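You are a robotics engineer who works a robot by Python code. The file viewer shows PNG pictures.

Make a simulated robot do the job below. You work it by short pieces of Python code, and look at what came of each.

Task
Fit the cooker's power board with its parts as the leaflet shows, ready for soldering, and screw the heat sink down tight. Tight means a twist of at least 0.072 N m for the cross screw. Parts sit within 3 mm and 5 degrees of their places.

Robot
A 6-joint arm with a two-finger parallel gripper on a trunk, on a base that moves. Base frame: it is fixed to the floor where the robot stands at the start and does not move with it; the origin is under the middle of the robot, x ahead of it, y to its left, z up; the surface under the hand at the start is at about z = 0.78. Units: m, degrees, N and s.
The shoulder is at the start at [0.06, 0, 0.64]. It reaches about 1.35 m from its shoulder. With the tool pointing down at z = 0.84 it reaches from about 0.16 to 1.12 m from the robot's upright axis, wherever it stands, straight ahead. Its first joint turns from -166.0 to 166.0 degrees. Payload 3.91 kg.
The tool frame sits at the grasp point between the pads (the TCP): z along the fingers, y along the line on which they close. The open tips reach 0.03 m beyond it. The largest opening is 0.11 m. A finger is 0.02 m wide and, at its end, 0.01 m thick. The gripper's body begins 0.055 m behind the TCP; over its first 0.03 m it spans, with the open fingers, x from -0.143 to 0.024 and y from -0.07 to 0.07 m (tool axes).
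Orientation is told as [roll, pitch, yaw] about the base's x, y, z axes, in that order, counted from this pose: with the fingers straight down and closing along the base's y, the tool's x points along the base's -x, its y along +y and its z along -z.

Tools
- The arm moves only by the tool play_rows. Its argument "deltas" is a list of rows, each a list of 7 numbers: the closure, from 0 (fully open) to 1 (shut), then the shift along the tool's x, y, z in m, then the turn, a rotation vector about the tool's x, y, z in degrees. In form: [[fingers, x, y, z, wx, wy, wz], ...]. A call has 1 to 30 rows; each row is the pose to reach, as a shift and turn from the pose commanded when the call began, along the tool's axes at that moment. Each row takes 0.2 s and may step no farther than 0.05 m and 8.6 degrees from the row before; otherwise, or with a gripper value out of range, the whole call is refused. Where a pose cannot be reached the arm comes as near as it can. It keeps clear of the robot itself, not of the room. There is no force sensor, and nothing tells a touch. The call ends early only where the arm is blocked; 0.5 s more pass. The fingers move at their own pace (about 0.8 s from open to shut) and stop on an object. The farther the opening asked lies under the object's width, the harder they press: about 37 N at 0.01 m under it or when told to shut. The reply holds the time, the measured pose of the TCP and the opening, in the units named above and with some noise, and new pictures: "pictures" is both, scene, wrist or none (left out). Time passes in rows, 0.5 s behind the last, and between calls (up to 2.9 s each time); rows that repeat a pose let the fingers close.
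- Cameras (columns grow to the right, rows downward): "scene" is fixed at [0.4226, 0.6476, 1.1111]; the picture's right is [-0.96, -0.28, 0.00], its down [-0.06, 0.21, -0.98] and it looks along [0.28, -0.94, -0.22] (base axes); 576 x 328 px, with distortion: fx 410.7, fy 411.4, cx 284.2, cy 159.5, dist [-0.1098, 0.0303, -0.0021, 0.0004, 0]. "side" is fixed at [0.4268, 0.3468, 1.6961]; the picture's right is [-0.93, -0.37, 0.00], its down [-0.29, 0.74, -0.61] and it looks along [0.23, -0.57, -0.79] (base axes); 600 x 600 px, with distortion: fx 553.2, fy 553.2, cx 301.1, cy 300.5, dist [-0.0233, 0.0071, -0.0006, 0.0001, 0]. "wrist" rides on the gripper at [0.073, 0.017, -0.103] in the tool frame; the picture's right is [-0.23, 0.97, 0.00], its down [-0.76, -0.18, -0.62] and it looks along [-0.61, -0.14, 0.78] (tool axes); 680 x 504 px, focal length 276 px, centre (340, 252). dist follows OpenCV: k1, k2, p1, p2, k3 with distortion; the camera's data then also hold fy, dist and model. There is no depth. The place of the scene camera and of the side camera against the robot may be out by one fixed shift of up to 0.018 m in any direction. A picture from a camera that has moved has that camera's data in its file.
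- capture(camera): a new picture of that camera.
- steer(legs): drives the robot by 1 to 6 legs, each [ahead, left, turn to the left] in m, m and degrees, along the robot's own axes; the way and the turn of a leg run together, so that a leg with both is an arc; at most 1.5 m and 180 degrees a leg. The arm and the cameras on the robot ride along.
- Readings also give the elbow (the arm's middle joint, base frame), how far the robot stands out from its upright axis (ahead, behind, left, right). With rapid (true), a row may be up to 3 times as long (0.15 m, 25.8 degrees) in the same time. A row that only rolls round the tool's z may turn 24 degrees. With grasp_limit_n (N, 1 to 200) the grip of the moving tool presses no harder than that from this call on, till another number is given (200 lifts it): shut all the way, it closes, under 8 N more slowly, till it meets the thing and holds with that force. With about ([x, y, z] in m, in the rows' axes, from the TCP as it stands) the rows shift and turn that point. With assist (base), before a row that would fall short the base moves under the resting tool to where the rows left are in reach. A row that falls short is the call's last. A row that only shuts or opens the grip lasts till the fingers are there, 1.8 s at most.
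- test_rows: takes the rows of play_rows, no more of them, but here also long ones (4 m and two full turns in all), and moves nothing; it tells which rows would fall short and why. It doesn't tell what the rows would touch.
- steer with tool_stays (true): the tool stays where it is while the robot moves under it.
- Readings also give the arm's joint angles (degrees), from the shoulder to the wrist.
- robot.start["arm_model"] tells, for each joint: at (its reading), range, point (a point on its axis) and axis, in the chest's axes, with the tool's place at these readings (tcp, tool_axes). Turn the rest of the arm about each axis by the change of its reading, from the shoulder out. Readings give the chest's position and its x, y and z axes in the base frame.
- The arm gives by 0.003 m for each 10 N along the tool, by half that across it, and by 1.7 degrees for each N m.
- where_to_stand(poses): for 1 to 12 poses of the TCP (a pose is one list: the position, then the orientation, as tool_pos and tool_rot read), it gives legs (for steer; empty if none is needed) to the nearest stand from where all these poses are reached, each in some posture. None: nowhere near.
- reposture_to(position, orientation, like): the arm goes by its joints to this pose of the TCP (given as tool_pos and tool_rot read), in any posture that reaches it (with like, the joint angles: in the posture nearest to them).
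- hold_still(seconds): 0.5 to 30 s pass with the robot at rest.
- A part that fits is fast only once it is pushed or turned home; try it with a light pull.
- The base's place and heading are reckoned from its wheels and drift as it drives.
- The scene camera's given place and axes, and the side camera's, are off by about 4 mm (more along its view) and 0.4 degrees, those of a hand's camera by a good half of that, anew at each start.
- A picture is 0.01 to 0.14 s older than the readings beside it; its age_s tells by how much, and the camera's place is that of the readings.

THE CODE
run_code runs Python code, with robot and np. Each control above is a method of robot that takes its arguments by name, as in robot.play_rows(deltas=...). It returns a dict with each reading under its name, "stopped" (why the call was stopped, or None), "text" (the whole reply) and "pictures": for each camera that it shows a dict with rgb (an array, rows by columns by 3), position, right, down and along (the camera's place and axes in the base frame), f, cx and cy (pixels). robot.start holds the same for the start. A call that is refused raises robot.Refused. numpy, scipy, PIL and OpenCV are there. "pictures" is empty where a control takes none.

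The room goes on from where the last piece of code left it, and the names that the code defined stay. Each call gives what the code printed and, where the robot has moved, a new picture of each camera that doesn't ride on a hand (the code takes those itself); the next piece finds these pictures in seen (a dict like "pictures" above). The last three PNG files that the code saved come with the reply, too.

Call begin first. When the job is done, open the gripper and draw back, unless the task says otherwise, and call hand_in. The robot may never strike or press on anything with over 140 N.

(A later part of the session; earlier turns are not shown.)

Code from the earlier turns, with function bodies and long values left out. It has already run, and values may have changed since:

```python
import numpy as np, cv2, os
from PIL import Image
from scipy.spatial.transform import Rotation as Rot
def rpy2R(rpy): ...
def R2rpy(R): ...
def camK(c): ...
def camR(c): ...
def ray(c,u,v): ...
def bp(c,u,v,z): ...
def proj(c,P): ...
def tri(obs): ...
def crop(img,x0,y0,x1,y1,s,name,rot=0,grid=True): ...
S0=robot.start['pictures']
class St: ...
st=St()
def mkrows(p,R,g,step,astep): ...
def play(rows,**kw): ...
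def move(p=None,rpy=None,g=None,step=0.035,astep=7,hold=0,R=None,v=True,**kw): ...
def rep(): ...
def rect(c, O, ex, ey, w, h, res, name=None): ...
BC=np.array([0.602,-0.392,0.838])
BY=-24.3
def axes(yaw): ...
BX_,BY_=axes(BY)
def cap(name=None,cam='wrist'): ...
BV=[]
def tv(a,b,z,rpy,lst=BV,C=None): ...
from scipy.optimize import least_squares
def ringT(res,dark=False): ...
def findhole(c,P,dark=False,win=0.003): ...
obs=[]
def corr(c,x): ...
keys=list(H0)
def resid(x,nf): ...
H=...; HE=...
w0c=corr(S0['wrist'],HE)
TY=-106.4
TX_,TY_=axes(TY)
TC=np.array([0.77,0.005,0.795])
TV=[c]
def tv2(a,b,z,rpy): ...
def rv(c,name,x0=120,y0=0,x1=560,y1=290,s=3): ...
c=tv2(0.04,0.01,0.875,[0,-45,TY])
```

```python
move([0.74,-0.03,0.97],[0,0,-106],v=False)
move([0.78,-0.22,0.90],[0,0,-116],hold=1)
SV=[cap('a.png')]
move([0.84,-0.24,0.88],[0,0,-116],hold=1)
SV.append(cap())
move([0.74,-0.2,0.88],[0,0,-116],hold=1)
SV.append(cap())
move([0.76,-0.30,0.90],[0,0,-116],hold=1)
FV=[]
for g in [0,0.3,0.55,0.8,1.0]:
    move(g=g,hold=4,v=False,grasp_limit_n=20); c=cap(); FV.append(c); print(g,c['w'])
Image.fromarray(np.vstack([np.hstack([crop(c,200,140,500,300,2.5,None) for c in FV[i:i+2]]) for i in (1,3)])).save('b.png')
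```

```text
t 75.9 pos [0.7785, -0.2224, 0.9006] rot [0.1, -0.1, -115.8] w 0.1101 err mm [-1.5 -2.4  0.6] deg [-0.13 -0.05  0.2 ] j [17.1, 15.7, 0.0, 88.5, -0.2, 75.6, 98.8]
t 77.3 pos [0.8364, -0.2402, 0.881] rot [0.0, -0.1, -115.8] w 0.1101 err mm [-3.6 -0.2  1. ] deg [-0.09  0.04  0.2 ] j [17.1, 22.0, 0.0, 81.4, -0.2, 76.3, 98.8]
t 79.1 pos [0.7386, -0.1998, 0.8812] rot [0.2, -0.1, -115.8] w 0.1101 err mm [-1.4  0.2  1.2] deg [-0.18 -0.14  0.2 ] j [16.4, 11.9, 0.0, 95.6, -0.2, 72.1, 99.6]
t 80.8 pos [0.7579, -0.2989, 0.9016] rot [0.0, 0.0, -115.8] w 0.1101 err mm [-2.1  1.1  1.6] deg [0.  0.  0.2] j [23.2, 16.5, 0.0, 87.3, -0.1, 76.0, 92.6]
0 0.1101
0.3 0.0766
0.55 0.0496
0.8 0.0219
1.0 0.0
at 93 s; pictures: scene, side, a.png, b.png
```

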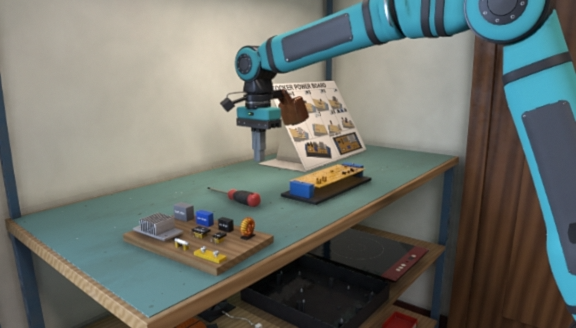

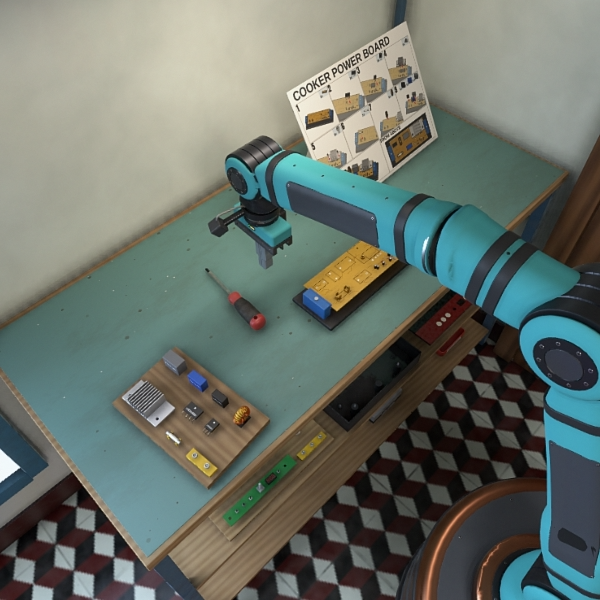

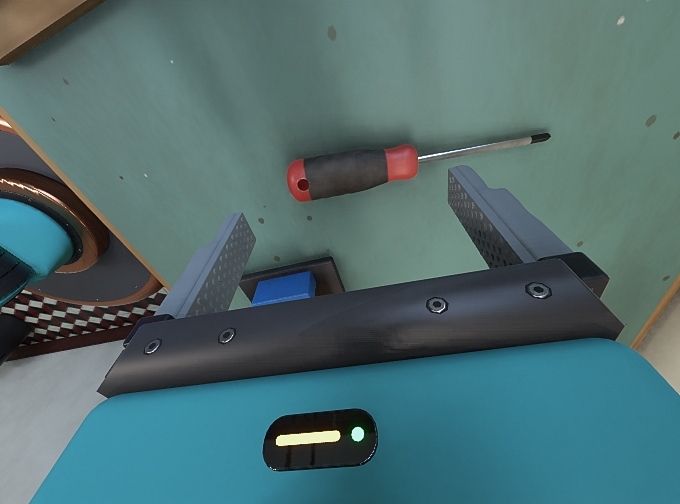

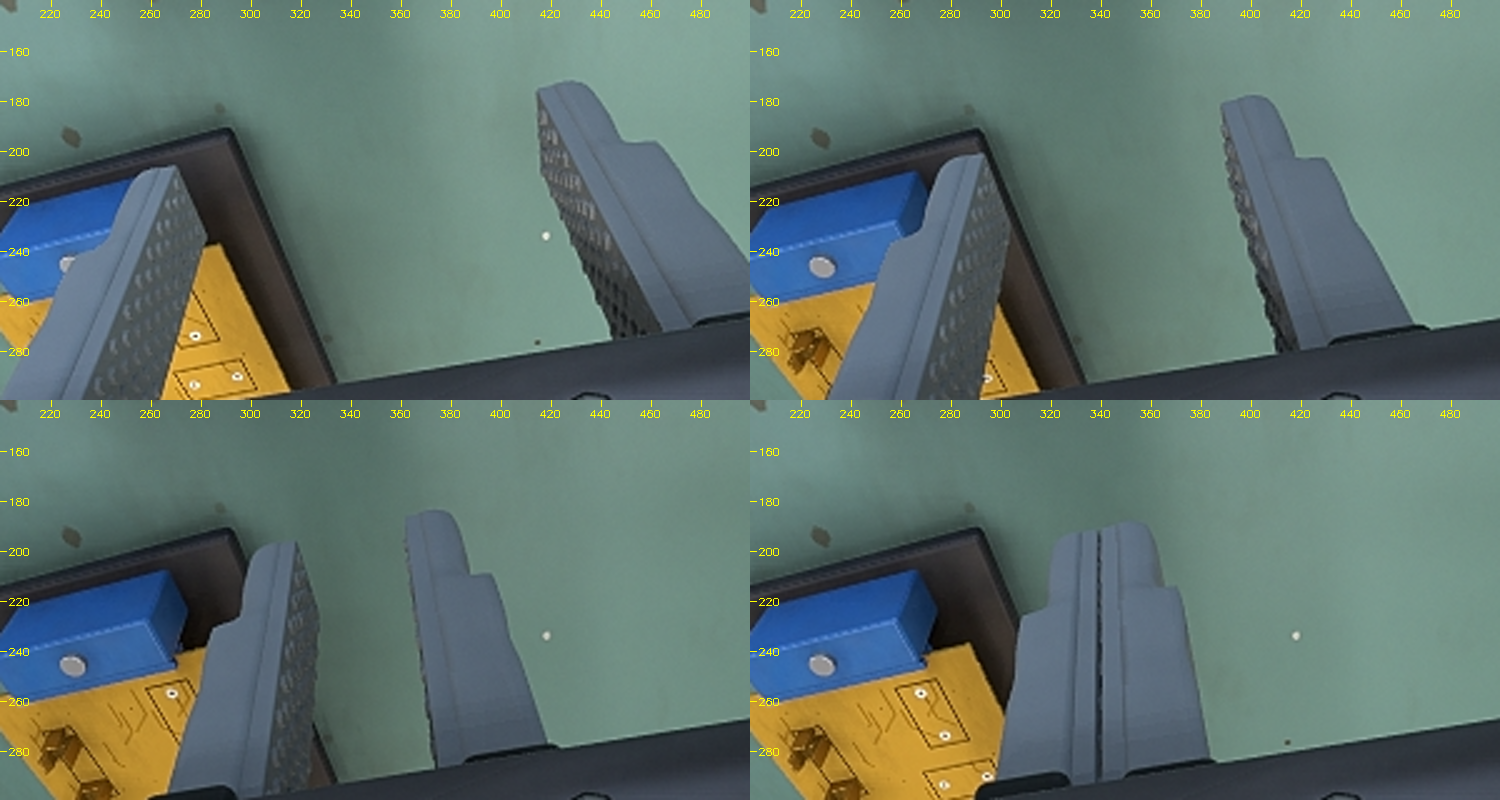

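```python
allc=BV+TV+SV+FV
ps=[rpy2R(c['tr']).T@(np.array(c['position'])-c['tp']) for c in allc]
Rs=Rot.from_matrix([rpy2R(c['tr']).T@camR(c).T for c in allc])
CP=np.mean(ps,0); CR=Rs.mean().as_matrix(); print(CP,np.std(ps,0),CR.T)
def toolcam(c,he=None):
    d={'rgb':c['rgb'],'position':CP,'right':CR[:,0],'down':CR[:,1],'along':CR[:,2],'f':c['f'],'cx':c['cx'],'cy':c['cy']}
    return corr(d,HE if he is None else he)
def toolpose(c):
    Rc=Rot.from_matrix(camR(c).T).as_matrix(); R=Rc@CR.T; return np.array(c['position'])-R@CP,R
def overlay(c,polys,x0,y0,x1,y1,s,name=None,rot=0,cols=None):
    a=crop(c,x0,y0,x1,y1,s,None,grid=(rot==0))
    for i,pl in enumerate(polys):
        col=(cols[i] if cols else [(255,0,0),(0,255,0),(0,255,255),(255,0,255)][i%4])
        q=(np.array(pl)-[x0,y0]+.5)*s-.5
        if len(q)==1: cv2.circle(a,tuple(int(v) for v in np.round(q[0]*16)),40,col,1,cv2.LINE_AA,4)
        else: cv2.polylines(a,[np.round(q*16).astype(np.int32)],False,col,1,cv2.LINE_AA,4)
    if rot: a=np.ascontiguousarray(np.rot90(a,rot))
    if name: Image.fromarray(a).save(name)
    return a
def fing(w,sg): return [[0.01,sg*w/2,-0.04],[0.01,sg*w/2,0.03],[-0.01,sg*w/2,0.03],[-0.01,sg*w/2,-0.04]]
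ims=[]
for c,x0 in [(FV[0],205),(FV[0],425),(FV[1],235),(FV[1],390),(FV[3],295),(FV[4],305)]:
    pl=[];cols=[]
    for he,col in [(np.zeros(6),(255,0,0)),(HE,(0,255,0))]:
        for sg in (1,-1): pl.append(proj(toolcam(c,he),fing(c['w'],sg))); cols.append(col)
    ims.append(overlay(c,pl,x0,160,x0+75,260,6,cols=cols))
Image.fromarray(np.vstack([np.hstack(ims[:3]),np.hstack(ims[3:])])).save('a.png')
```

```text
[ 0.0732  0.0169 -0.1024] [0.001  0.001  0.0009] [[-0.2271  0.9739  0.0004]
 [-0.7615 -0.1773 -0.6235]
 [-0.6071 -0.1419  0.7818]]
at 93 s; pictures: a.png
```

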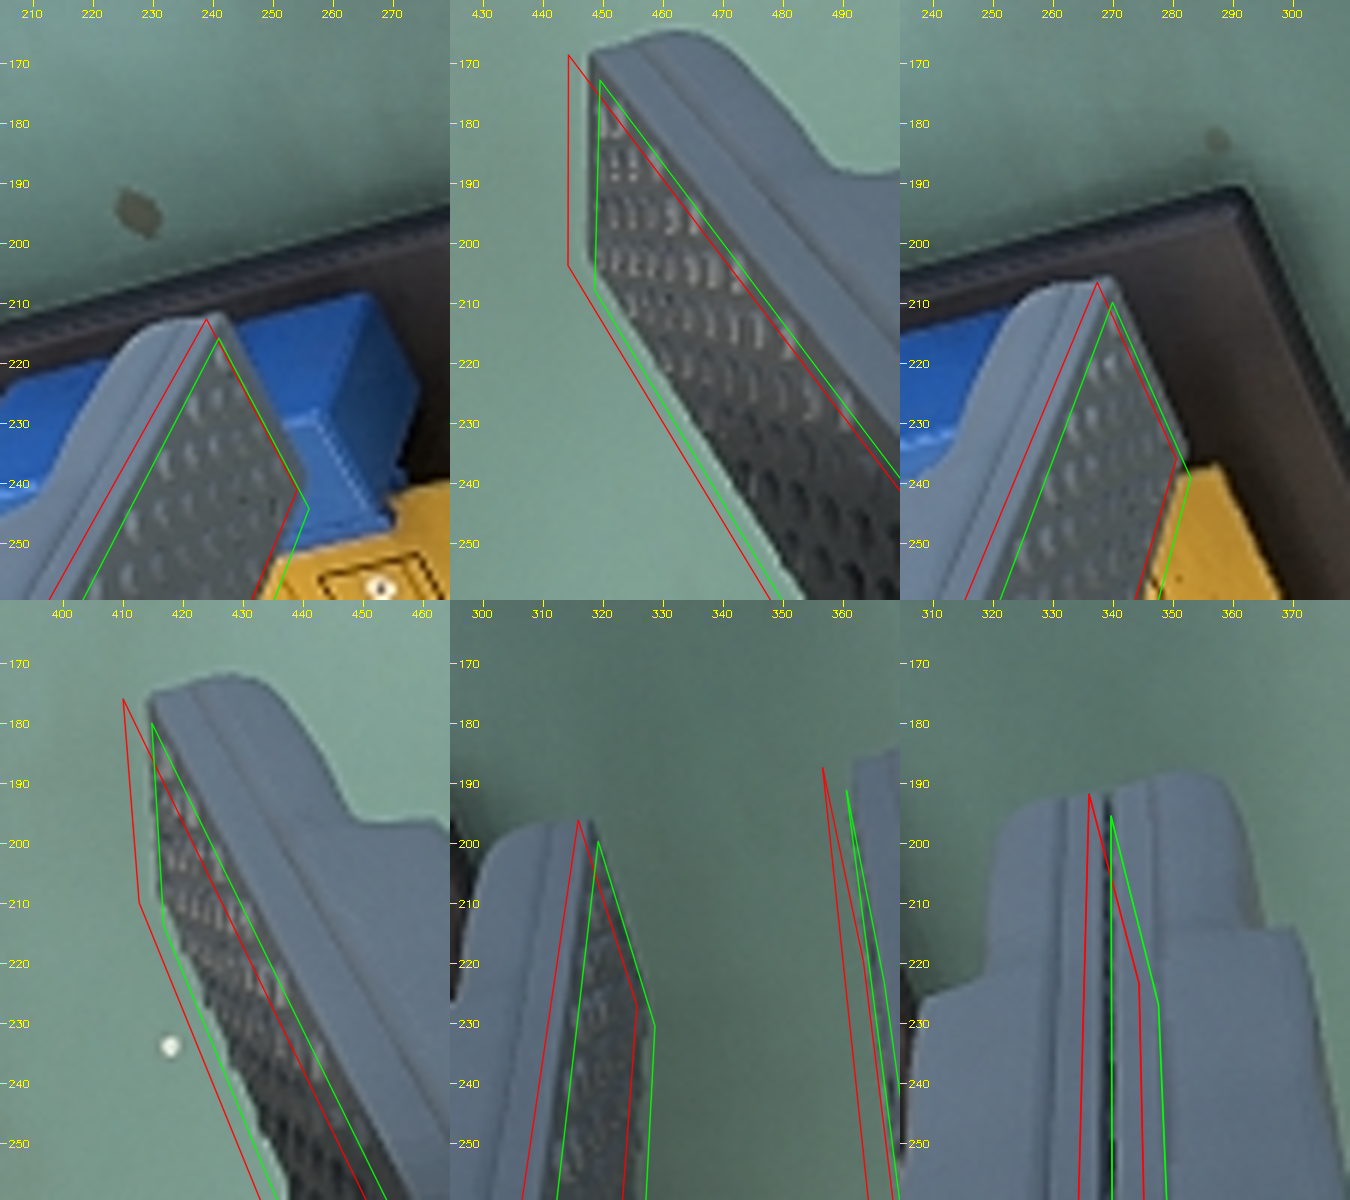

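```python
for c,p_,r_ in zip(allc,ps,Rs):
    print(np.round((p_-CP)*1e3,1),np.round((Rot.from_matrix(CR).inv()*r_).as_rotvec(degrees=True),2),np.round((rpy2R(c['tr'])@(p_-CP))*1e3,1),c['age_s'],c['tr'])
```

```text
[ 0.9  1.5 -0.3] [ 0.02  0.12 -0.03] [-0.2  1.7  0.3] 0.055 [  0.1   0.  -24.3]
[ 1.3  1.1 -1.4] [-0.09  0.11 -0.01] [-0.8  1.5  1.4] 0.055 [  0.1   0.  -24.3]
[-0.2  0.6 -0.2] [ 0.17 -0.07 -0.05] [0.5 0.5 0.2] 0.054 [  0.   -0.1 -24.2]
[ 0.6  1.1 -1.1] [ 0.12 -0.05  0.14] [-0.9  0.9  1.1] 0.054 [ 0.2  0.2 20.8]
[-0.4  2.   1.3] [-0.18 -0.02  0.09] [-1.7  1.2 -1.3] 0.053 [ 0.   0.2 65.7]
[-1.1  0.3  0. ] [ 0.03 -0.04  0.07] [ 0.2  1.1 -0. ] 0.052 [ 0.   0.1 65.6]
[ 0.  -0.5 -0. ] [ 0.08 -0.06 -0.09] [0.5 0.1 0. ] 0.052 [  0.3   0.  105.6]
[-0.8 -1.1 -0.4] [ 0.11  0.04 -0.03] [ 0.4 -1.3  0.1] 0.05 [ -0.2  20.1 -24.5]
[ 0.1 -1.   0.6] [-0.03 -0.07 -0.07] [-1.  -0.2 -0.6] 0.049 [  0.1   0.1 -69.3]
[ 0.7  1.  -1.2] [-0.04  0.04 -0.02] [1.2 0.3 1.2] 0.049 [   0.     0.3 -114.3]
[1.1 0.4 0.9] [-0.05  0.07 -0.08] [ 0.9  0.9 -0.9] 0.031 [   0.     0.3 -114.3]
[ 0.1 -0.1  0.2] [ 0.09 -0.1  -0.  ] [ 0.1  0.1 -0.2] 0.047 [  -0.1    0.1 -159.1]
[-0.4 -0.1  0.7] [ 0.07 -0.02  0.03] [ 0.3 -0.3 -0.7] 0.028 [ -0.3   0.  -20.1]
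[-2.7 -0.3 -0.9] [ 0.09 -0.06  0.06] [-1.1 -2.5  0.9] 0.044 [  -0.1    0.  -106.5]
[-0.7  0.   0.9] [ 0.07 -0.1  -0.01] [-0.2 -0.7 -0.9] 0.027 [  -0.1    0.  -106.5]
[-1.3  1.5 -1.9] [-0.    0.   -0.01] [ 1.1 -1.7  1.9] 0.043 [  -0.1    0.  -106.5]
[2.1 0.1 1.4] [ 0.02 -0.02 -0.  ] [ 0.3  0.4 -2.5] 0.042 [   0.1  -45.1 -106.5]
[ 1.  -0.3 -0.6] [-0.02  0.01 -0.08] [ 0.1  1.1 -0.3] 0.042 [   0.1  -45.1 -106.5]
[ 0.3 -1.4 -0.3] [0.07 0.12 0.11] [-1.2  0.8 -0. ] 0.041 [   0.   -45.1 -106.6]
[ 1.1 -1.2  0.4] [-0.12  0.04  0.04] [-0.6  1.5 -0.4] 0.023 [   0.1   -0.1 -115.8]
[-0.1 -2.   1.3] [-0.14  0.04  0.03] [-1.8  0.7 -1.3] 0.056 [   0.1   -0.1 -115.8]
[0.6 1.4 0.1] [-0.21  0.09  0.14] [ 1.5 -0.1 -0.1] 0.039 [   0.1   -0.1 -115.8]
[-0.6  0.4  0.3] [-0.11 -0.08 -0.02] [ 0.1 -0.7 -0.3] 0.038 [   0.1   -0.1 -115.8]
[-0.6 -1.  -1.1] [ 0.1   0.06 -0.12] [-1.2 -0.1  1.1] 0.047 [  -0.2   -0.2 -115.9]
[ 0.1 -1.   0.9] [ 0.12  0.03 -0.19] [-0.8  0.5 -0.9] 0.056 [   0.    0. -116.]
[-0.5 -0.4 -0. ] [-0.08  0.03  0.06] [-0.6 -0.2  0. ] 0.032 [  -0.1    0.  -115.8]
[-0.7 -1.1  0.4] [-0.08 -0.12  0.04] [-1.3 -0.2 -0.4] 0.041 [  -0.2    0.  -115.8]
at 93 s; pictures: none, as the robot has not moved
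```

```python
CP=np.array([0.073,0.017,-0.103])
cmds=[(0,0,0.97,[0,0,BY]),(0.05,0.01,0.90,[0,0,BY]),(-0.05,0.01,0.90,[0,0,BY]),(-0.03,0.0,0.91,[0,0,BY+45]),(-0.04,0.0,0.91,[0,0,BY+90]),(0.05,0.0,0.91,[0,0,BY+90]),(0.0,0.0,0.93,[0,0,BY+130]),(0.0,0.02,0.93,[0,20,BY]),(0.0,0.0,0.92,[0,0,BY-45]),(0.03,0.0,0.91,[0,0,BY-90]),(-0.05,0.0,0.91,[0,0,BY-90]),(0.0,0.0,0.93,[0,0,BY-135])]
for c,(a,b,z,rpy) in zip(BV,cmds): c['cp']=np.r_[(BC+a*BX_+b*BY_)[:2],z]; c['cR']=rpy2R(rpy)
def camat(c,p,R,he=None):
    t=toolcam(c,he); d=dict(t); d['position']=p+R@t['position']
    for k in ('right','down','along'): d[k]=R@t[k]
    return d
srcs={'cam':lambda c:toolpose(c),'read':lambda c:(c['tp'],rpy2R(c['tr'])),'cmd':lambda c:(c['cp'],c['cR'])}
def fit(poses):
    def res(x):
        cs=[camat(c,*poses[i],x[:6]) for i,c in enumerate(BV)]; P=x[6:].reshape(-1,3)
        out=[]
        for i in range(len(BV)):
            o=[o for o in obs if o[0]==i]
            out.append((proj(cs[i],P[[keys.index(q[1]) for q in o]])-np.array([q[2] for q in o])).ravel())
        return np.concatenate(out)
    s=least_squares(res,np.r_[np.zeros(6),np.concatenate([H[k] for k in keys])],x_scale=1e-3)
    return s
fits={}
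for n,f in srcs.items():
    s=fit([f(c) for c in BV]); fits[n]=s
    print(n,s.x[:3]*1e3,np.degrees(s.x[3:6]),'rms',np.sqrt(np.mean(s.fun**2)),s.x[6:].reshape(-1,3).mean(0))
    rr=s.fun.reshape(-1,2)
    for i in range(len(BV)):
        m=[j for j,o in enumerate(obs) if o[0]==i]; print(i,np.round(rr[m].mean(0),2),end='; ')
    print()
```

```text
cam [-3.1614 -3.611   1.0387] [-0.614   0.4797 -0.2386] rms 0.756343879862852 [ 0.5983 -0.4179  0.8161]
0 [-0.47  0.84]; 1 [-0.13  0.53]; 2 [-0.73 -0.73]; 3 [0.88 0.15]; 4 [-1.59 -0.04]; 5 [ 0.66 -0.33]; 6 [-0.1  -0.07]; 7 [ 0.15 -0.06]; 8 [ 1.51 -1.25]; 9 [-0.97  0.6 ]; 10 [-0.44  0.79]; 11 [ 0.41 -0.31]; 
read [-1.5316 -2.6464 -1.8556] [-0.6353 -0.0263  0.0661] rms 0.7487354533144126 [ 0.5982 -0.4185  0.8184]
0 [0.95 0.34]; 1 [ 0.29 -0.02]; 2 [-0.35 -0.01]; 3 [ 0.78 -0.73]; 4 [0.31 0.58]; 5 [0.92 0.25]; 6 [-1.64 -0.62]; 7 [-1.3   0.32]; 8 [-0.54 -0.3 ]; 9 [0.02 1.38]; 10 [ 0.55 -0.43]; 11 [ 0.09 -0.46]; 
cmd [-3.0758 -1.429  -3.056 ] [-0.4217  0.4931 -0.2368] rms 0.6514259009788175 [ 0.5996 -0.4183  0.815 ]
0 [-0.48  0.52]; 1 [ 0.9  -0.13]; 2 [ 0.62 -0.16]; 3 [-0.06 -0.56]; 4 [-0.63  0.43]; 5 [-0.45  0.65]; 6 [ 0.04 -0.15]; 7 [-0.75  0.19]; 8 [-0.51 -0.22]; 9 [-0.9  -0.11]; 10 [ 0.44 -1.36]; 11 [1.28 0.89];
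at 93 s; pictures: none, as the robot has not moved
```

```python
for c in FV: print(c['tp'],c['tr'],c['j'])
_cap0=cap
def cap(name=None,cam='wrist'):
    c=_cap0(name,cam); c['cp']=st.p.copy(); c['cR']=st.R.copy(); return c
def avgpose(c):
    L=[toolpose(c),(c['tp'],rpy2R(c['tr']))]
    if 'cp' in c: L.append((c['cp'],c['cR']))
    return np.mean([l[0] for l in L],0),Rot.from_matrix([l[1] for l in L]).mean().as_matrix()
s=fit([avgpose(c) for c in BV]); print(s.x[:3]*1e3,np.degrees(s.x[3:6]),'rms',np.sqrt(np.mean(s.fun**2)),s.x[6:].reshape(-1,3).mean(0))
HE=s.x[:6].copy(); H={k:s.x[6:].reshape(-1,3)[j] for j,k in enumerate(keys)}
def wc(c): return camat(c,*avgpose(c))
def holes(c,ks=None,win=0.004,thr=0.72):
    w=wc(c); ks=ks or keys; ds=[]
    for k in ks:
        if k[0] in 'tr' and k not in('r1',): continue
        Q,s=findhole(w,H[k],dark=k[0]=='p',win=win)
        if s>thr: ds.append(Q-H[k])
    d=np.median(ds,0) if ds else np.zeros(3); o={}
    for k in ks:
        Q,s=findhole(w,H[k]+d,dark=k[0]=='p',win=0.0012)
        if s>thr: o[k]=proj(w,Q)[0]
    return o
def pnp(c,o,sp=0.0015,sr=0.08,spx=0.2):
    p0,R0_=avgpose(c); P=np.array([H[k] for k in o]); U=np.array(list(o.values()))
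    def res(x):
        w=camat(c,p0+x[:3],Rot.from_rotvec(x[3:]).as_matrix()@R0_)
        return np.r_[(proj(w,P)-U).ravel()/spx,x[:3]/sp,np.degrees(x[3:])/sr]
    s=least_squares(res,np.zeros(6),x_scale=1e-3,loss='soft_l1',f_scale=2)
    return p0+s.x[:3],Rot.from_rotvec(s.x[3:]).as_matrix()@R0_,np.sqrt(np.mean(s.fun[:-6]**2))*spx
move([0.68,-0.36,0.93],[0,0,BY],g=0,v=False)
P0=np.r_[(BC+0.03*BX_+0.02*BY_)[:2],0.885]
for d in [(0,0,0),(0,0,0),(1,0,0),(2,0,0),(1,0,0),(0,0,0),(0,1,0),(0,2,0),(0,1,0),(0,0,0),(0,0,-1),(0,0,-2),(0,0,-1),(0,0,0)]:
    move(P0+np.array(d)*1e-3,hold=1,v=False); c=cap(); o=holes(c); p_,R_,e=pnp(c,o)
    print(d,len(o),'vis',np.round((p_-P0)*1e3,2),np.round(Rot.from_matrix(R_@st.R.T).as_rotvec(degrees=True),2),round(e,2),'read',np.round((c['tp']-P0)*1e3,1),c['tr'],'cam',np.round((toolpose(c)[0]-P0)*1e3,1))
```

```text
[ 0.7579 -0.2991  0.9013] [   0.1   -0.1 -115.8] [23.2, 16.5, 0.0, 87.3, -0.2, 75.9, 92.7]
[ 0.759  -0.3005  0.901 ] [  -0.2   -0.2 -115.9] [23.3, 16.6, 0.0, 87.1, -0.1, 76.3, 92.6]
[ 0.7589 -0.3006  0.9011] [   0.    0. -116.] [23.3, 16.6, 0.0, 87.2, 0.1, 76.1, 92.5]
[ 0.7584 -0.2999  0.9011] [  -0.1    0.  -115.8] [23.3, 16.6, 0.0, 87.2, 0.0, 76.2, 92.6]
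[ 0.7588 -0.3002  0.901 ] [  -0.2    0.  -115.8] [23.3, 16.6, 0.0, 87.1, -0.1, 76.3, 92.6]
[-2.5841 -2.6017 -1.2206] [-0.5584  0.3142 -0.136 ] rms 0.4517968725398561 [ 0.5987 -0.4182  0.8165]
(0, 0, 0) 16 vis [-0.56 -0.16  0.08] [ 0.05  0.24 -0.16] 0.09 read [-0.5 -0.5  1.6] [ -0.1   0.4 -24.5] cam [-2.1  0.8  0.9]
(0, 0, 0) 16 vis [-0.42 -0.09  0.04] [ 0.03  0.25 -0.16] 0.1 read [-0.4 -0.4  1.6] [ -0.1   0.4 -24.5] cam [-2.1  0.9  0.9]
(1, 0, 0) 16 vis [ 0.47 -1.01  0.54] [ 0.06  0.27 -0.15] 0.11 read [-0.2 -1.4  2.1] [ -0.1   0.4 -24.5] cam [-0.7  0.6  0.8]
(2, 0, 0) 16 vis [ 1.04 -0.87 -0.01] [ 0.04  0.26 -0.16] 0.11 read [ 0.4 -1.3  1.5] [ -0.1   0.4 -24.5] cam [ 0.2 -0.9 -0.4]
(1, 0, 0) 16 vis [ 1.02 -0.85 -0.01] [ 0.03  0.25 -0.15] 0.12 read [ 0.4 -1.3  1.5] [ -0.1   0.4 -24.5] cam [ 0.2 -0.9 -0.4]
(0, 0, 0) 16 vis [-0.59 -0.71 -0.09] [ 0.02  0.24 -0.15] 0.1 read [-1.5 -1.   0.9] [ -0.1   0.4 -24.5] cam [-1.2  0.5  0.8]
(0, 1, 0) 15 vis [-0.25  0.38  0.32] [ 0.02  0.27 -0.16] 0.12 read [-0.5  1.5  1.4] [ -0.1   0.4 -24.5] cam [-0.7  1.3  0.8]
(0, 2, 0) 16 vis [0.02 1.37 0.81] [ 0.06  0.25 -0.16] 0.1 read [0.3 1.  1.9] [ -0.1   0.4 -24.5] cam [-1.2  2.3  1. ]
(0, 1, 0) 16 vis [-0.08  0.26  0.24] [ 0.01  0.24 -0.15] 0.11 read [-0.3  1.5  0.7] [ -0.1   0.4 -24.5] cam [0.2 1.7 0.9]
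(0, 0, 0) 16 vis [-0.14 -0.91  0.63] [ 0.03  0.26 -0.15] 0.1 read [ 0.  -0.4  2. ] [ -0.1   0.4 -24.5] cam [-0.2  0.8  1.1]
(0, 0, -1) 16 vis [-0.81 -1.25 -0.39] [ 0.02  0.25 -0.16] 0.09 read [-2.1 -0.7 -0.1] [ -0.1   0.4 -24.5] cam [-1.7 -0.5  0.8]
(0, 0, -2) 15 vis [-0.79 -0.37 -1.43] [ 0.03  0.24 -0.16] 0.11 read [-1.4 -0.2 -0.1] [ -0.1   0.4 -24.5] cam [-1.5  1.5 -0.5]
(0, 0, -1) 16 vis [-1.12 -0.52 -0.97] [ 0.01  0.26 -0.18] 0.09 read [-1.7 -0.4  0.3] [ -0.1   0.4 -24.5] cam [-1.9  1.3 -0.1]
(0, 0, 0) 16 vis [-0.57 -0.45  0.46] [ 0.03  0.25 -0.15] 0.11 read [-0.5  0.5  1.5] [ -0.1   0.4 -24.5] cam [-1.6 -0.1  1.4]
at 112 s; pictures: scene, side
```

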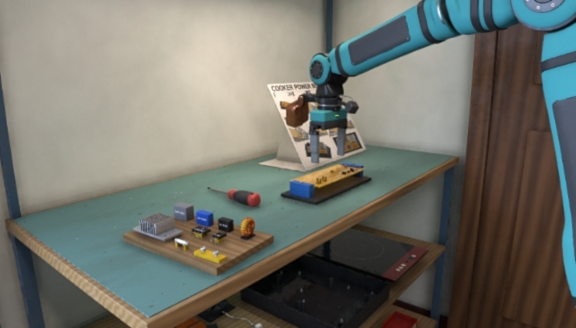

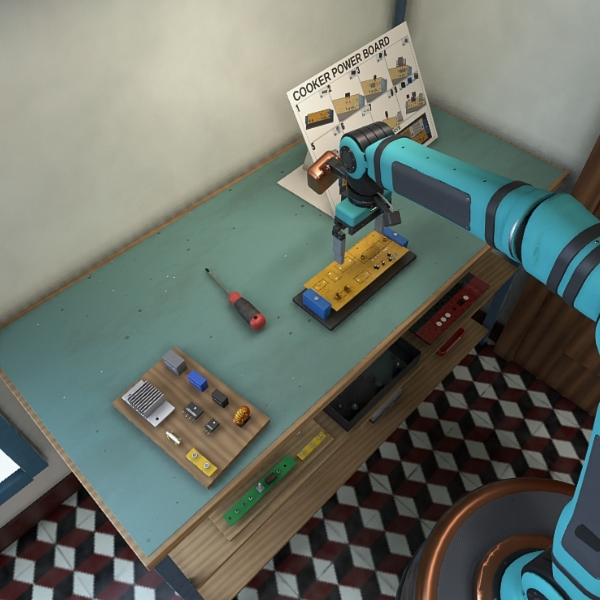

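```python
BV.append(c)
for a,b,z,rpy in [(0.03,0.02,0.89,[0,-35,BY]),(-0.04,0.0,0.89,[0,-35,BY]),(0.0,0.02,0.92,[25,0,BY]),(0.0,0.02,0.92,[-25,0,BY]),(0.0,0.03,1.0,[0,0,BY]),(0.0,0.02,0.90,[0,-30,BY+70]),(0.04,0.02,0.875,[0,0,BY+90]),(0.06,0.02,0.87,[0,0,BY])]:
    tv(a,b,z,rpy)
OB=[holes(c) for c in BV]; print([len(o) for o in OB])
def BA():
    n=len(BV); P0s=[avgpose(c) for c in BV]
    def unpack(x): return x[:6],x[6],x[7:7+2*len(keys)].reshape(-1,2),x[7+2*len(keys):].reshape(n,6)
    def res(x):
        he,z,P,D=unpack(x); out=[he[:3]/0.003,np.degrees(he[3:])/0.3]
        for i,c in enumerate(BV):
            w=camat(c,P0s[i][0]+D[i,:3],Rot.from_rotvec(D[i,3:]).as_matrix()@P0s[i][1],he)
            Q=np.array([[*P[keys.index(k)],z] for k in OB[i]])
            q=(Q-w['position'])@camR(w).T; uv=w['f']*q[:,:2]/q[:,2:]+[w['cx'],w['cy']]
            out+= [((uv-np.array(list(OB[i].values())))/0.15).ravel(),D[i,:3]/0.0005,np.degrees(D[i,3:])/0.07]
        return np.concatenate(out)
    x0=np.r_[HE,0.8165,np.concatenate([H[k][:2] for k in keys]),np.zeros(6*n)]
    s=least_squares(res,x0,x_scale=1e-3,loss='soft_l1',f_scale=2)
    C=np.linalg.inv(s.jac.T@s.jac); print('sig',np.sqrt(np.diag(C))[:7]*1e3,'rms',np.sqrt(np.mean(s.fun**2)))
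    return unpack(s.x)
he,z,P,D=BA(); print(he[:3]*1e3,np.degrees(he[3:]),z); print(np.std(D[:,:3],0)*1e3,np.degrees(np.std(D[:,3:],0)))
HE=he.copy(); H={k:np.r_[P[j],z] for j,k in enumerate(keys)}; ZB=z
dv=sum([H[b]-H[a] for a,b in [('k1','k2'),('g1','g2'),('b1','b2'),('r1','t3'),('p1','p2')]]); BY=np.degrees(np.arctan2(dv[1],dv[0]))+90; print(BY)
BX_,BY_=axes(BY); BC=np.array([0.602,-0.392,ZB]); EZ=np.array([0,0,1.])
def B(x,y,z=0): return BC+(x*BX_+y*BY_+z*EZ)*1e-3
def toB(P): return np.array([(P-BC)@BX_,(P-BC)@BY_,(P-BC)@EZ])*1e3
for k in H: print(k,np.round(toB(H[k]),2))
BPOSE=[(avgpose(c)[0]+D[i,:3],Rot.from_rotvec(D[i,3:]).as_matrix()@avgpose(c)[1]) for i,c in enumerate(BV)]
BW=[camat(c,*BPOSE[i]) for i,c in enumerate(BV)]
rv(BV[13],'a.png'); rv(BV[14],'b.png'); rv(BV[18],'c.png')
```

```text
t 114.5 pos [0.6065, -0.4282, 0.8917] rot [-0.2, -34.9, -24.2] w 0.11 err mm [-1.4 -0.6  1.7] deg [-0.11  0.16 -0.01] j [40.9, 0.9, 0.0, 112.0, 16.7, 34.3, -27.7]
t 116.0 pos [0.6178, -0.355, 0.8915] rot [-0.1, -34.9, -24.2] w 0.11 err mm [-0.7  0.5  1.5] deg [-0.03  0.12  0.04] j [34.3, -2.4, 0.0, 115.5, 10.5, 32.6, -17.2]
t 118.5 pos [0.6181, -0.4017, 0.9217] rot [25.0, -0.1, -24.5] w 0.11 err mm [-2.1 -1.5  1.7] deg [-0.04 -0.09 -0.2 ] j [42.6, 11.7, 0.0, 93.7, 23.9, 83.1, -23.0]
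t 121.3 pos [0.6184, -0.4006, 0.921] rot [-25.1, 0.0, -24.5] w 0.11 err mm [-1.8 -0.4  1. ] deg [-0.09  0.04 -0.2 ] j [28.5, 8.6, 0.0, 97.7, -26.1, 73.4, 3.6]
t 123.0 pos [0.6277, -0.4038, 1.0008] rot [-0.2, -0.2, -24.5] w 0.11 err mm [-1.6  0.5  0.8] deg [-0.26 -0.1  -0.2 ] j [35.4, 9.5, 0.0, 86.1, 0.0, 84.0, -11.0]
t 126.3 pos [0.6187, -0.4009, 0.9014] rot [-0.3, -30.0, 45.8] w 0.11 err mm [-1.5 -0.7  1.4] deg [-0.18 -0.19 -0.05] j [44.3, 9.5, 0.0, 99.6, 31.5, 73.1, -99.9]
t 128.5 pos [0.6034, -0.4366, 0.876] rot [0.0, 0.3, 65.5] w 0.11 err mm [-0.4  0.1  1. ] deg [-0.27  0.12 -0.2 ] j [38.9, 11.0, 0.0, 97.4, -0.2, 71.3, -104.2]
t 132.1 pos [0.5945, -0.4562, 0.8722] rot [0.0, 0.3, -24.3] w 0.11 err mm [-1.  -1.3  2.2] deg [ 0.12  0.27 -0.  ] j [40.5, 11.7, 0.0, 96.9, -0.1, 71.4, -16.2]
[17, 17, 16, 17, 9, 16, 16, 14, 17, 15, 13, 16, 16, 16, 17, 16, 17, 17, 6, 15, 14]
sig [0.2302 0.3566 0.5082 0.6099 1.1766 1.1346 0.5415] rms 0.4374625219519705
[-2.2684  0.9665 -1.5156] [ 0.028   0.2113 -0.1398] 0.8194668431314022
[0.3343 0.3935 0.3775] [0.0305 0.0187 0.0494]
-23.317434074144003
k1 [-87.62  23.74   0.  ]
k2 [-66.67  23.75   0.  ]
c1 [-42.17  30.74   0.  ]
c2 [-42.16  12.76   0.  ]
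g1 [-16.22  25.74   0.  ]
g2 [13.7  25.74  0.  ]
b1 [-14.24 -22.14   0.  ]
b2 [ 11.73 -22.15   0.  ]
r1 [48.13 -7.17  0.  ]
r2 [58.09 -7.16  0.  ]
r3 [65.59 -7.17  0.  ]
r4 [73.09 -7.17  0.  ]
t1 [85.09 -7.17  0.  ]
t2 [90.53 -7.18  0.  ]
t3 [95.97 -7.17  0.  ]
p1 [50.6  37.73  0.  ]
p2 [102.46  37.72   0.  ]
at 132 s; pictures: scene, side, a.png, b.png, c.png
```

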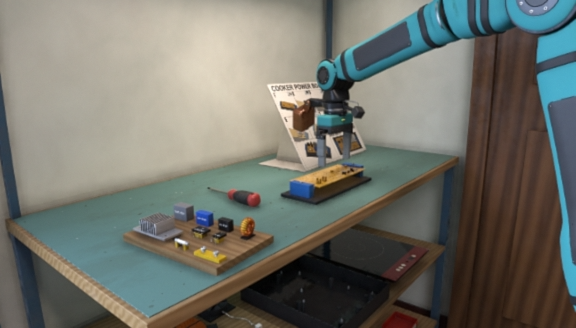

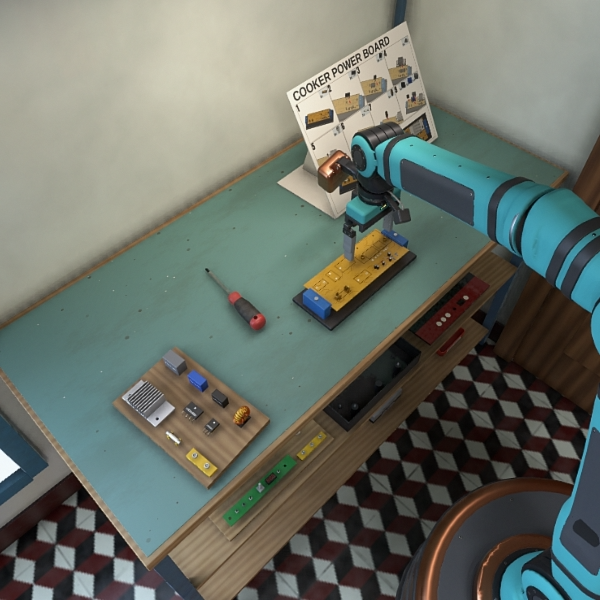

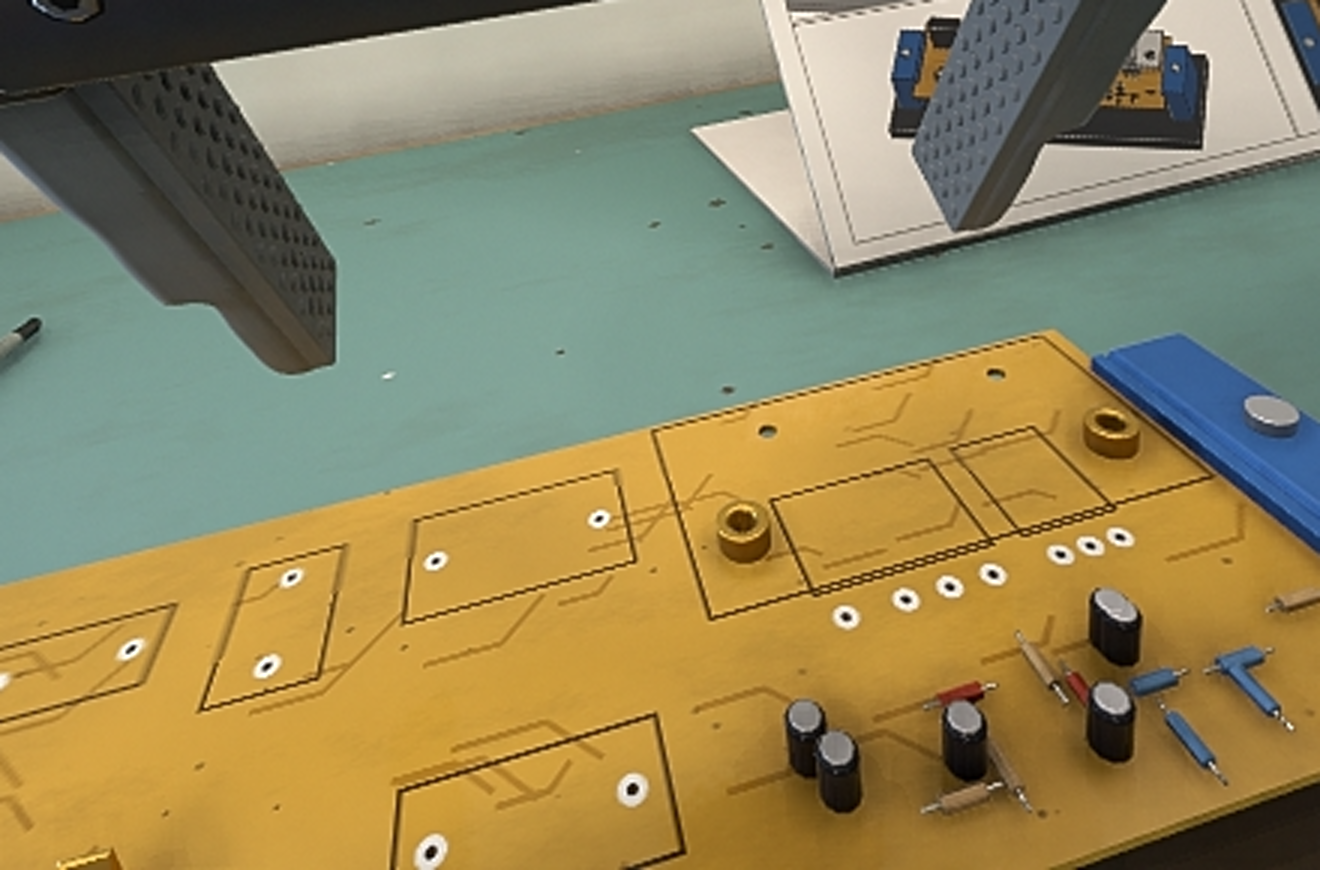

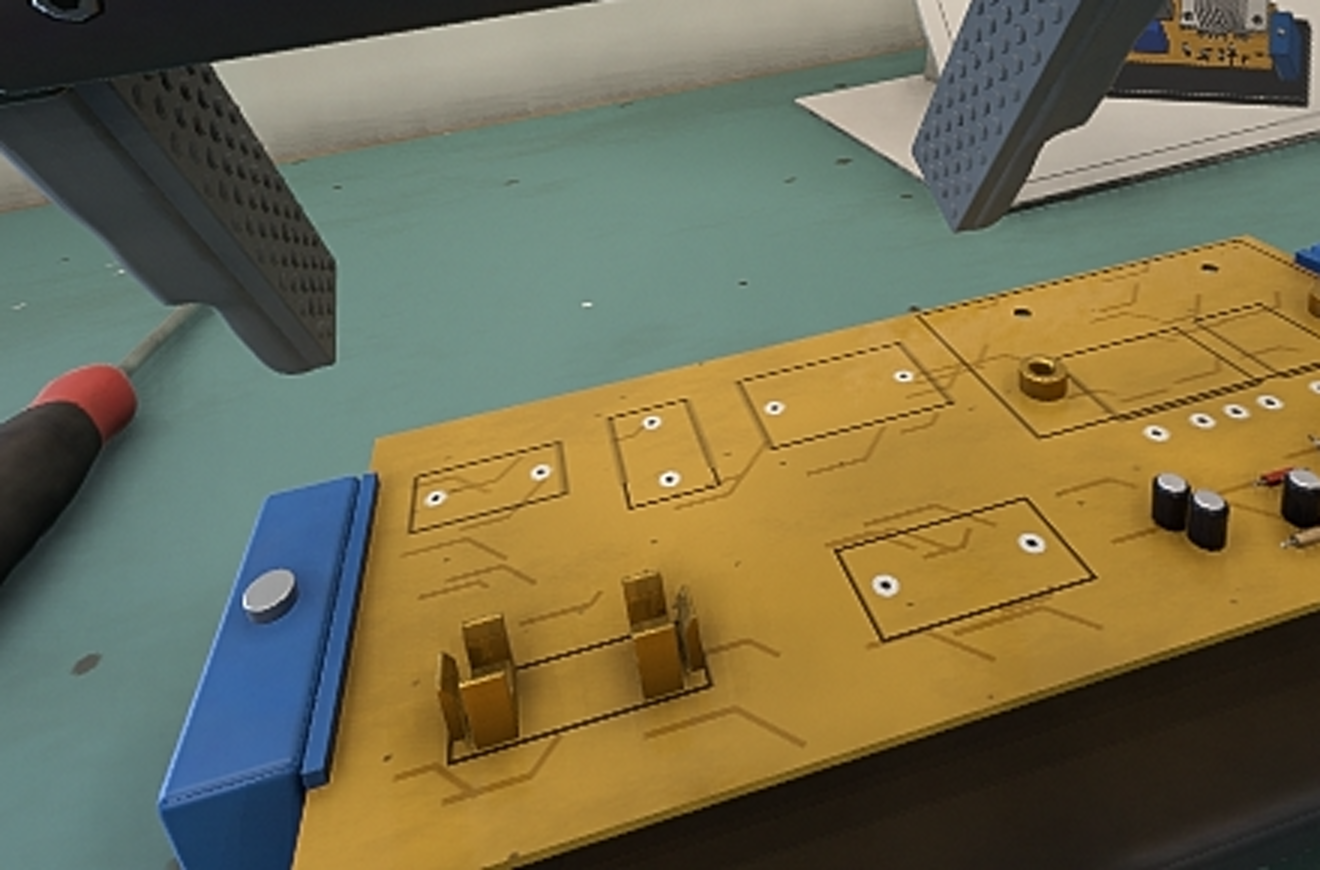

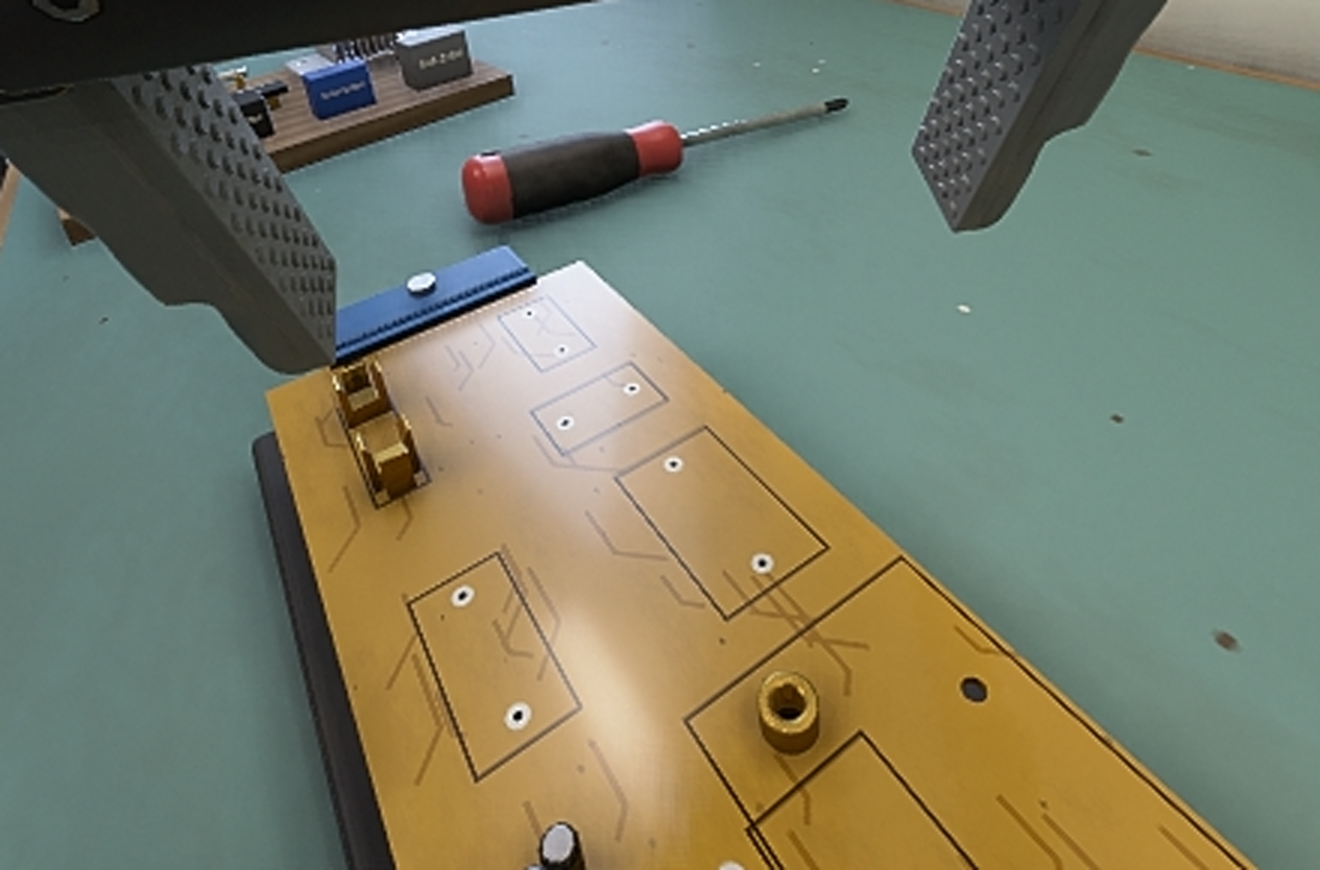

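```python
ims=[]
for c,x0 in [(FV[0],205),(FV[0],425),(FV[1],235),(FV[1],390),(FV[3],295),(FV[4],305)]:
    pl=[proj(toolcam(c),fing(c['w'],sg)) for sg in (1,-1)]
    ims.append(overlay(c,pl,x0,160,x0+75,260,6,cols=[(0,255,0)]*2))
Image.fromarray(np.vstack([np.hstack(ims[:3]),np.hstack(ims[3:])])).save('a.png')
def rgrid(c,O,ex,ey,w,h,res,x0=0,y0=0,gs=5,name=None,lines=False):
    a=rect(c,O,ex,ey,w,h,res).copy(); ny,nx=a.shape[:2]
    for X in np.arange(np.ceil((x0-w*500)/gs)*gs,x0+w*500,gs):
        u=int(round((X-x0)*1e-3/res+nx/2-.5)); cv2.line(a,(u,0),(u,8),(255,0,255),1); cv2.putText(a,'%g'%X,(u-10,20),0,.38,(255,0,255),1)
        for Y in np.arange(np.ceil((y0-h*500)/gs)*gs,y0+h*500,gs):
            v=int(round(-(Y-y0)*1e-3/res+ny/2-.5)); cv2.circle(a,(u,v),1,(255,0,255),-1)
    for Y in np.arange(np.ceil((y0-h*500)/gs)*gs,y0+h*500,gs):
        v=int(round(-(Y-y0)*1e-3/res+ny/2-.5)); cv2.line(a,(0,v),(8,v),(255,0,255),1); cv2.putText(a,'%g'%Y,(10,v+4),0,.38,(255,0,255),1)
    if name: Image.fromarray(a).save(name)
    return a
def bview(w,x,y,z,W,Hh,res=1e-4,name=None,gs=5): return rgrid(w,B(x,y,z),BX_,BY_,W*1e-3,Hh*1e-3,res,x,y,gs,name)
Image.fromarray(np.vstack([np.hstack([bview(BW[i],x,13,5,20,20,6e-5) for i in (1,13,9,19,20)]) for x in (41,111)])).save('b.png')
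Image.fromarray(np.vstack([np.hstack([bview(BW[i],-66,-23,0,60,40,8e-5) for i in ii]) for ii in ((2,7),(10,14))])).save('c.png')
```

```text
at 132 s; pictures: a.png, b.png, c.png
```

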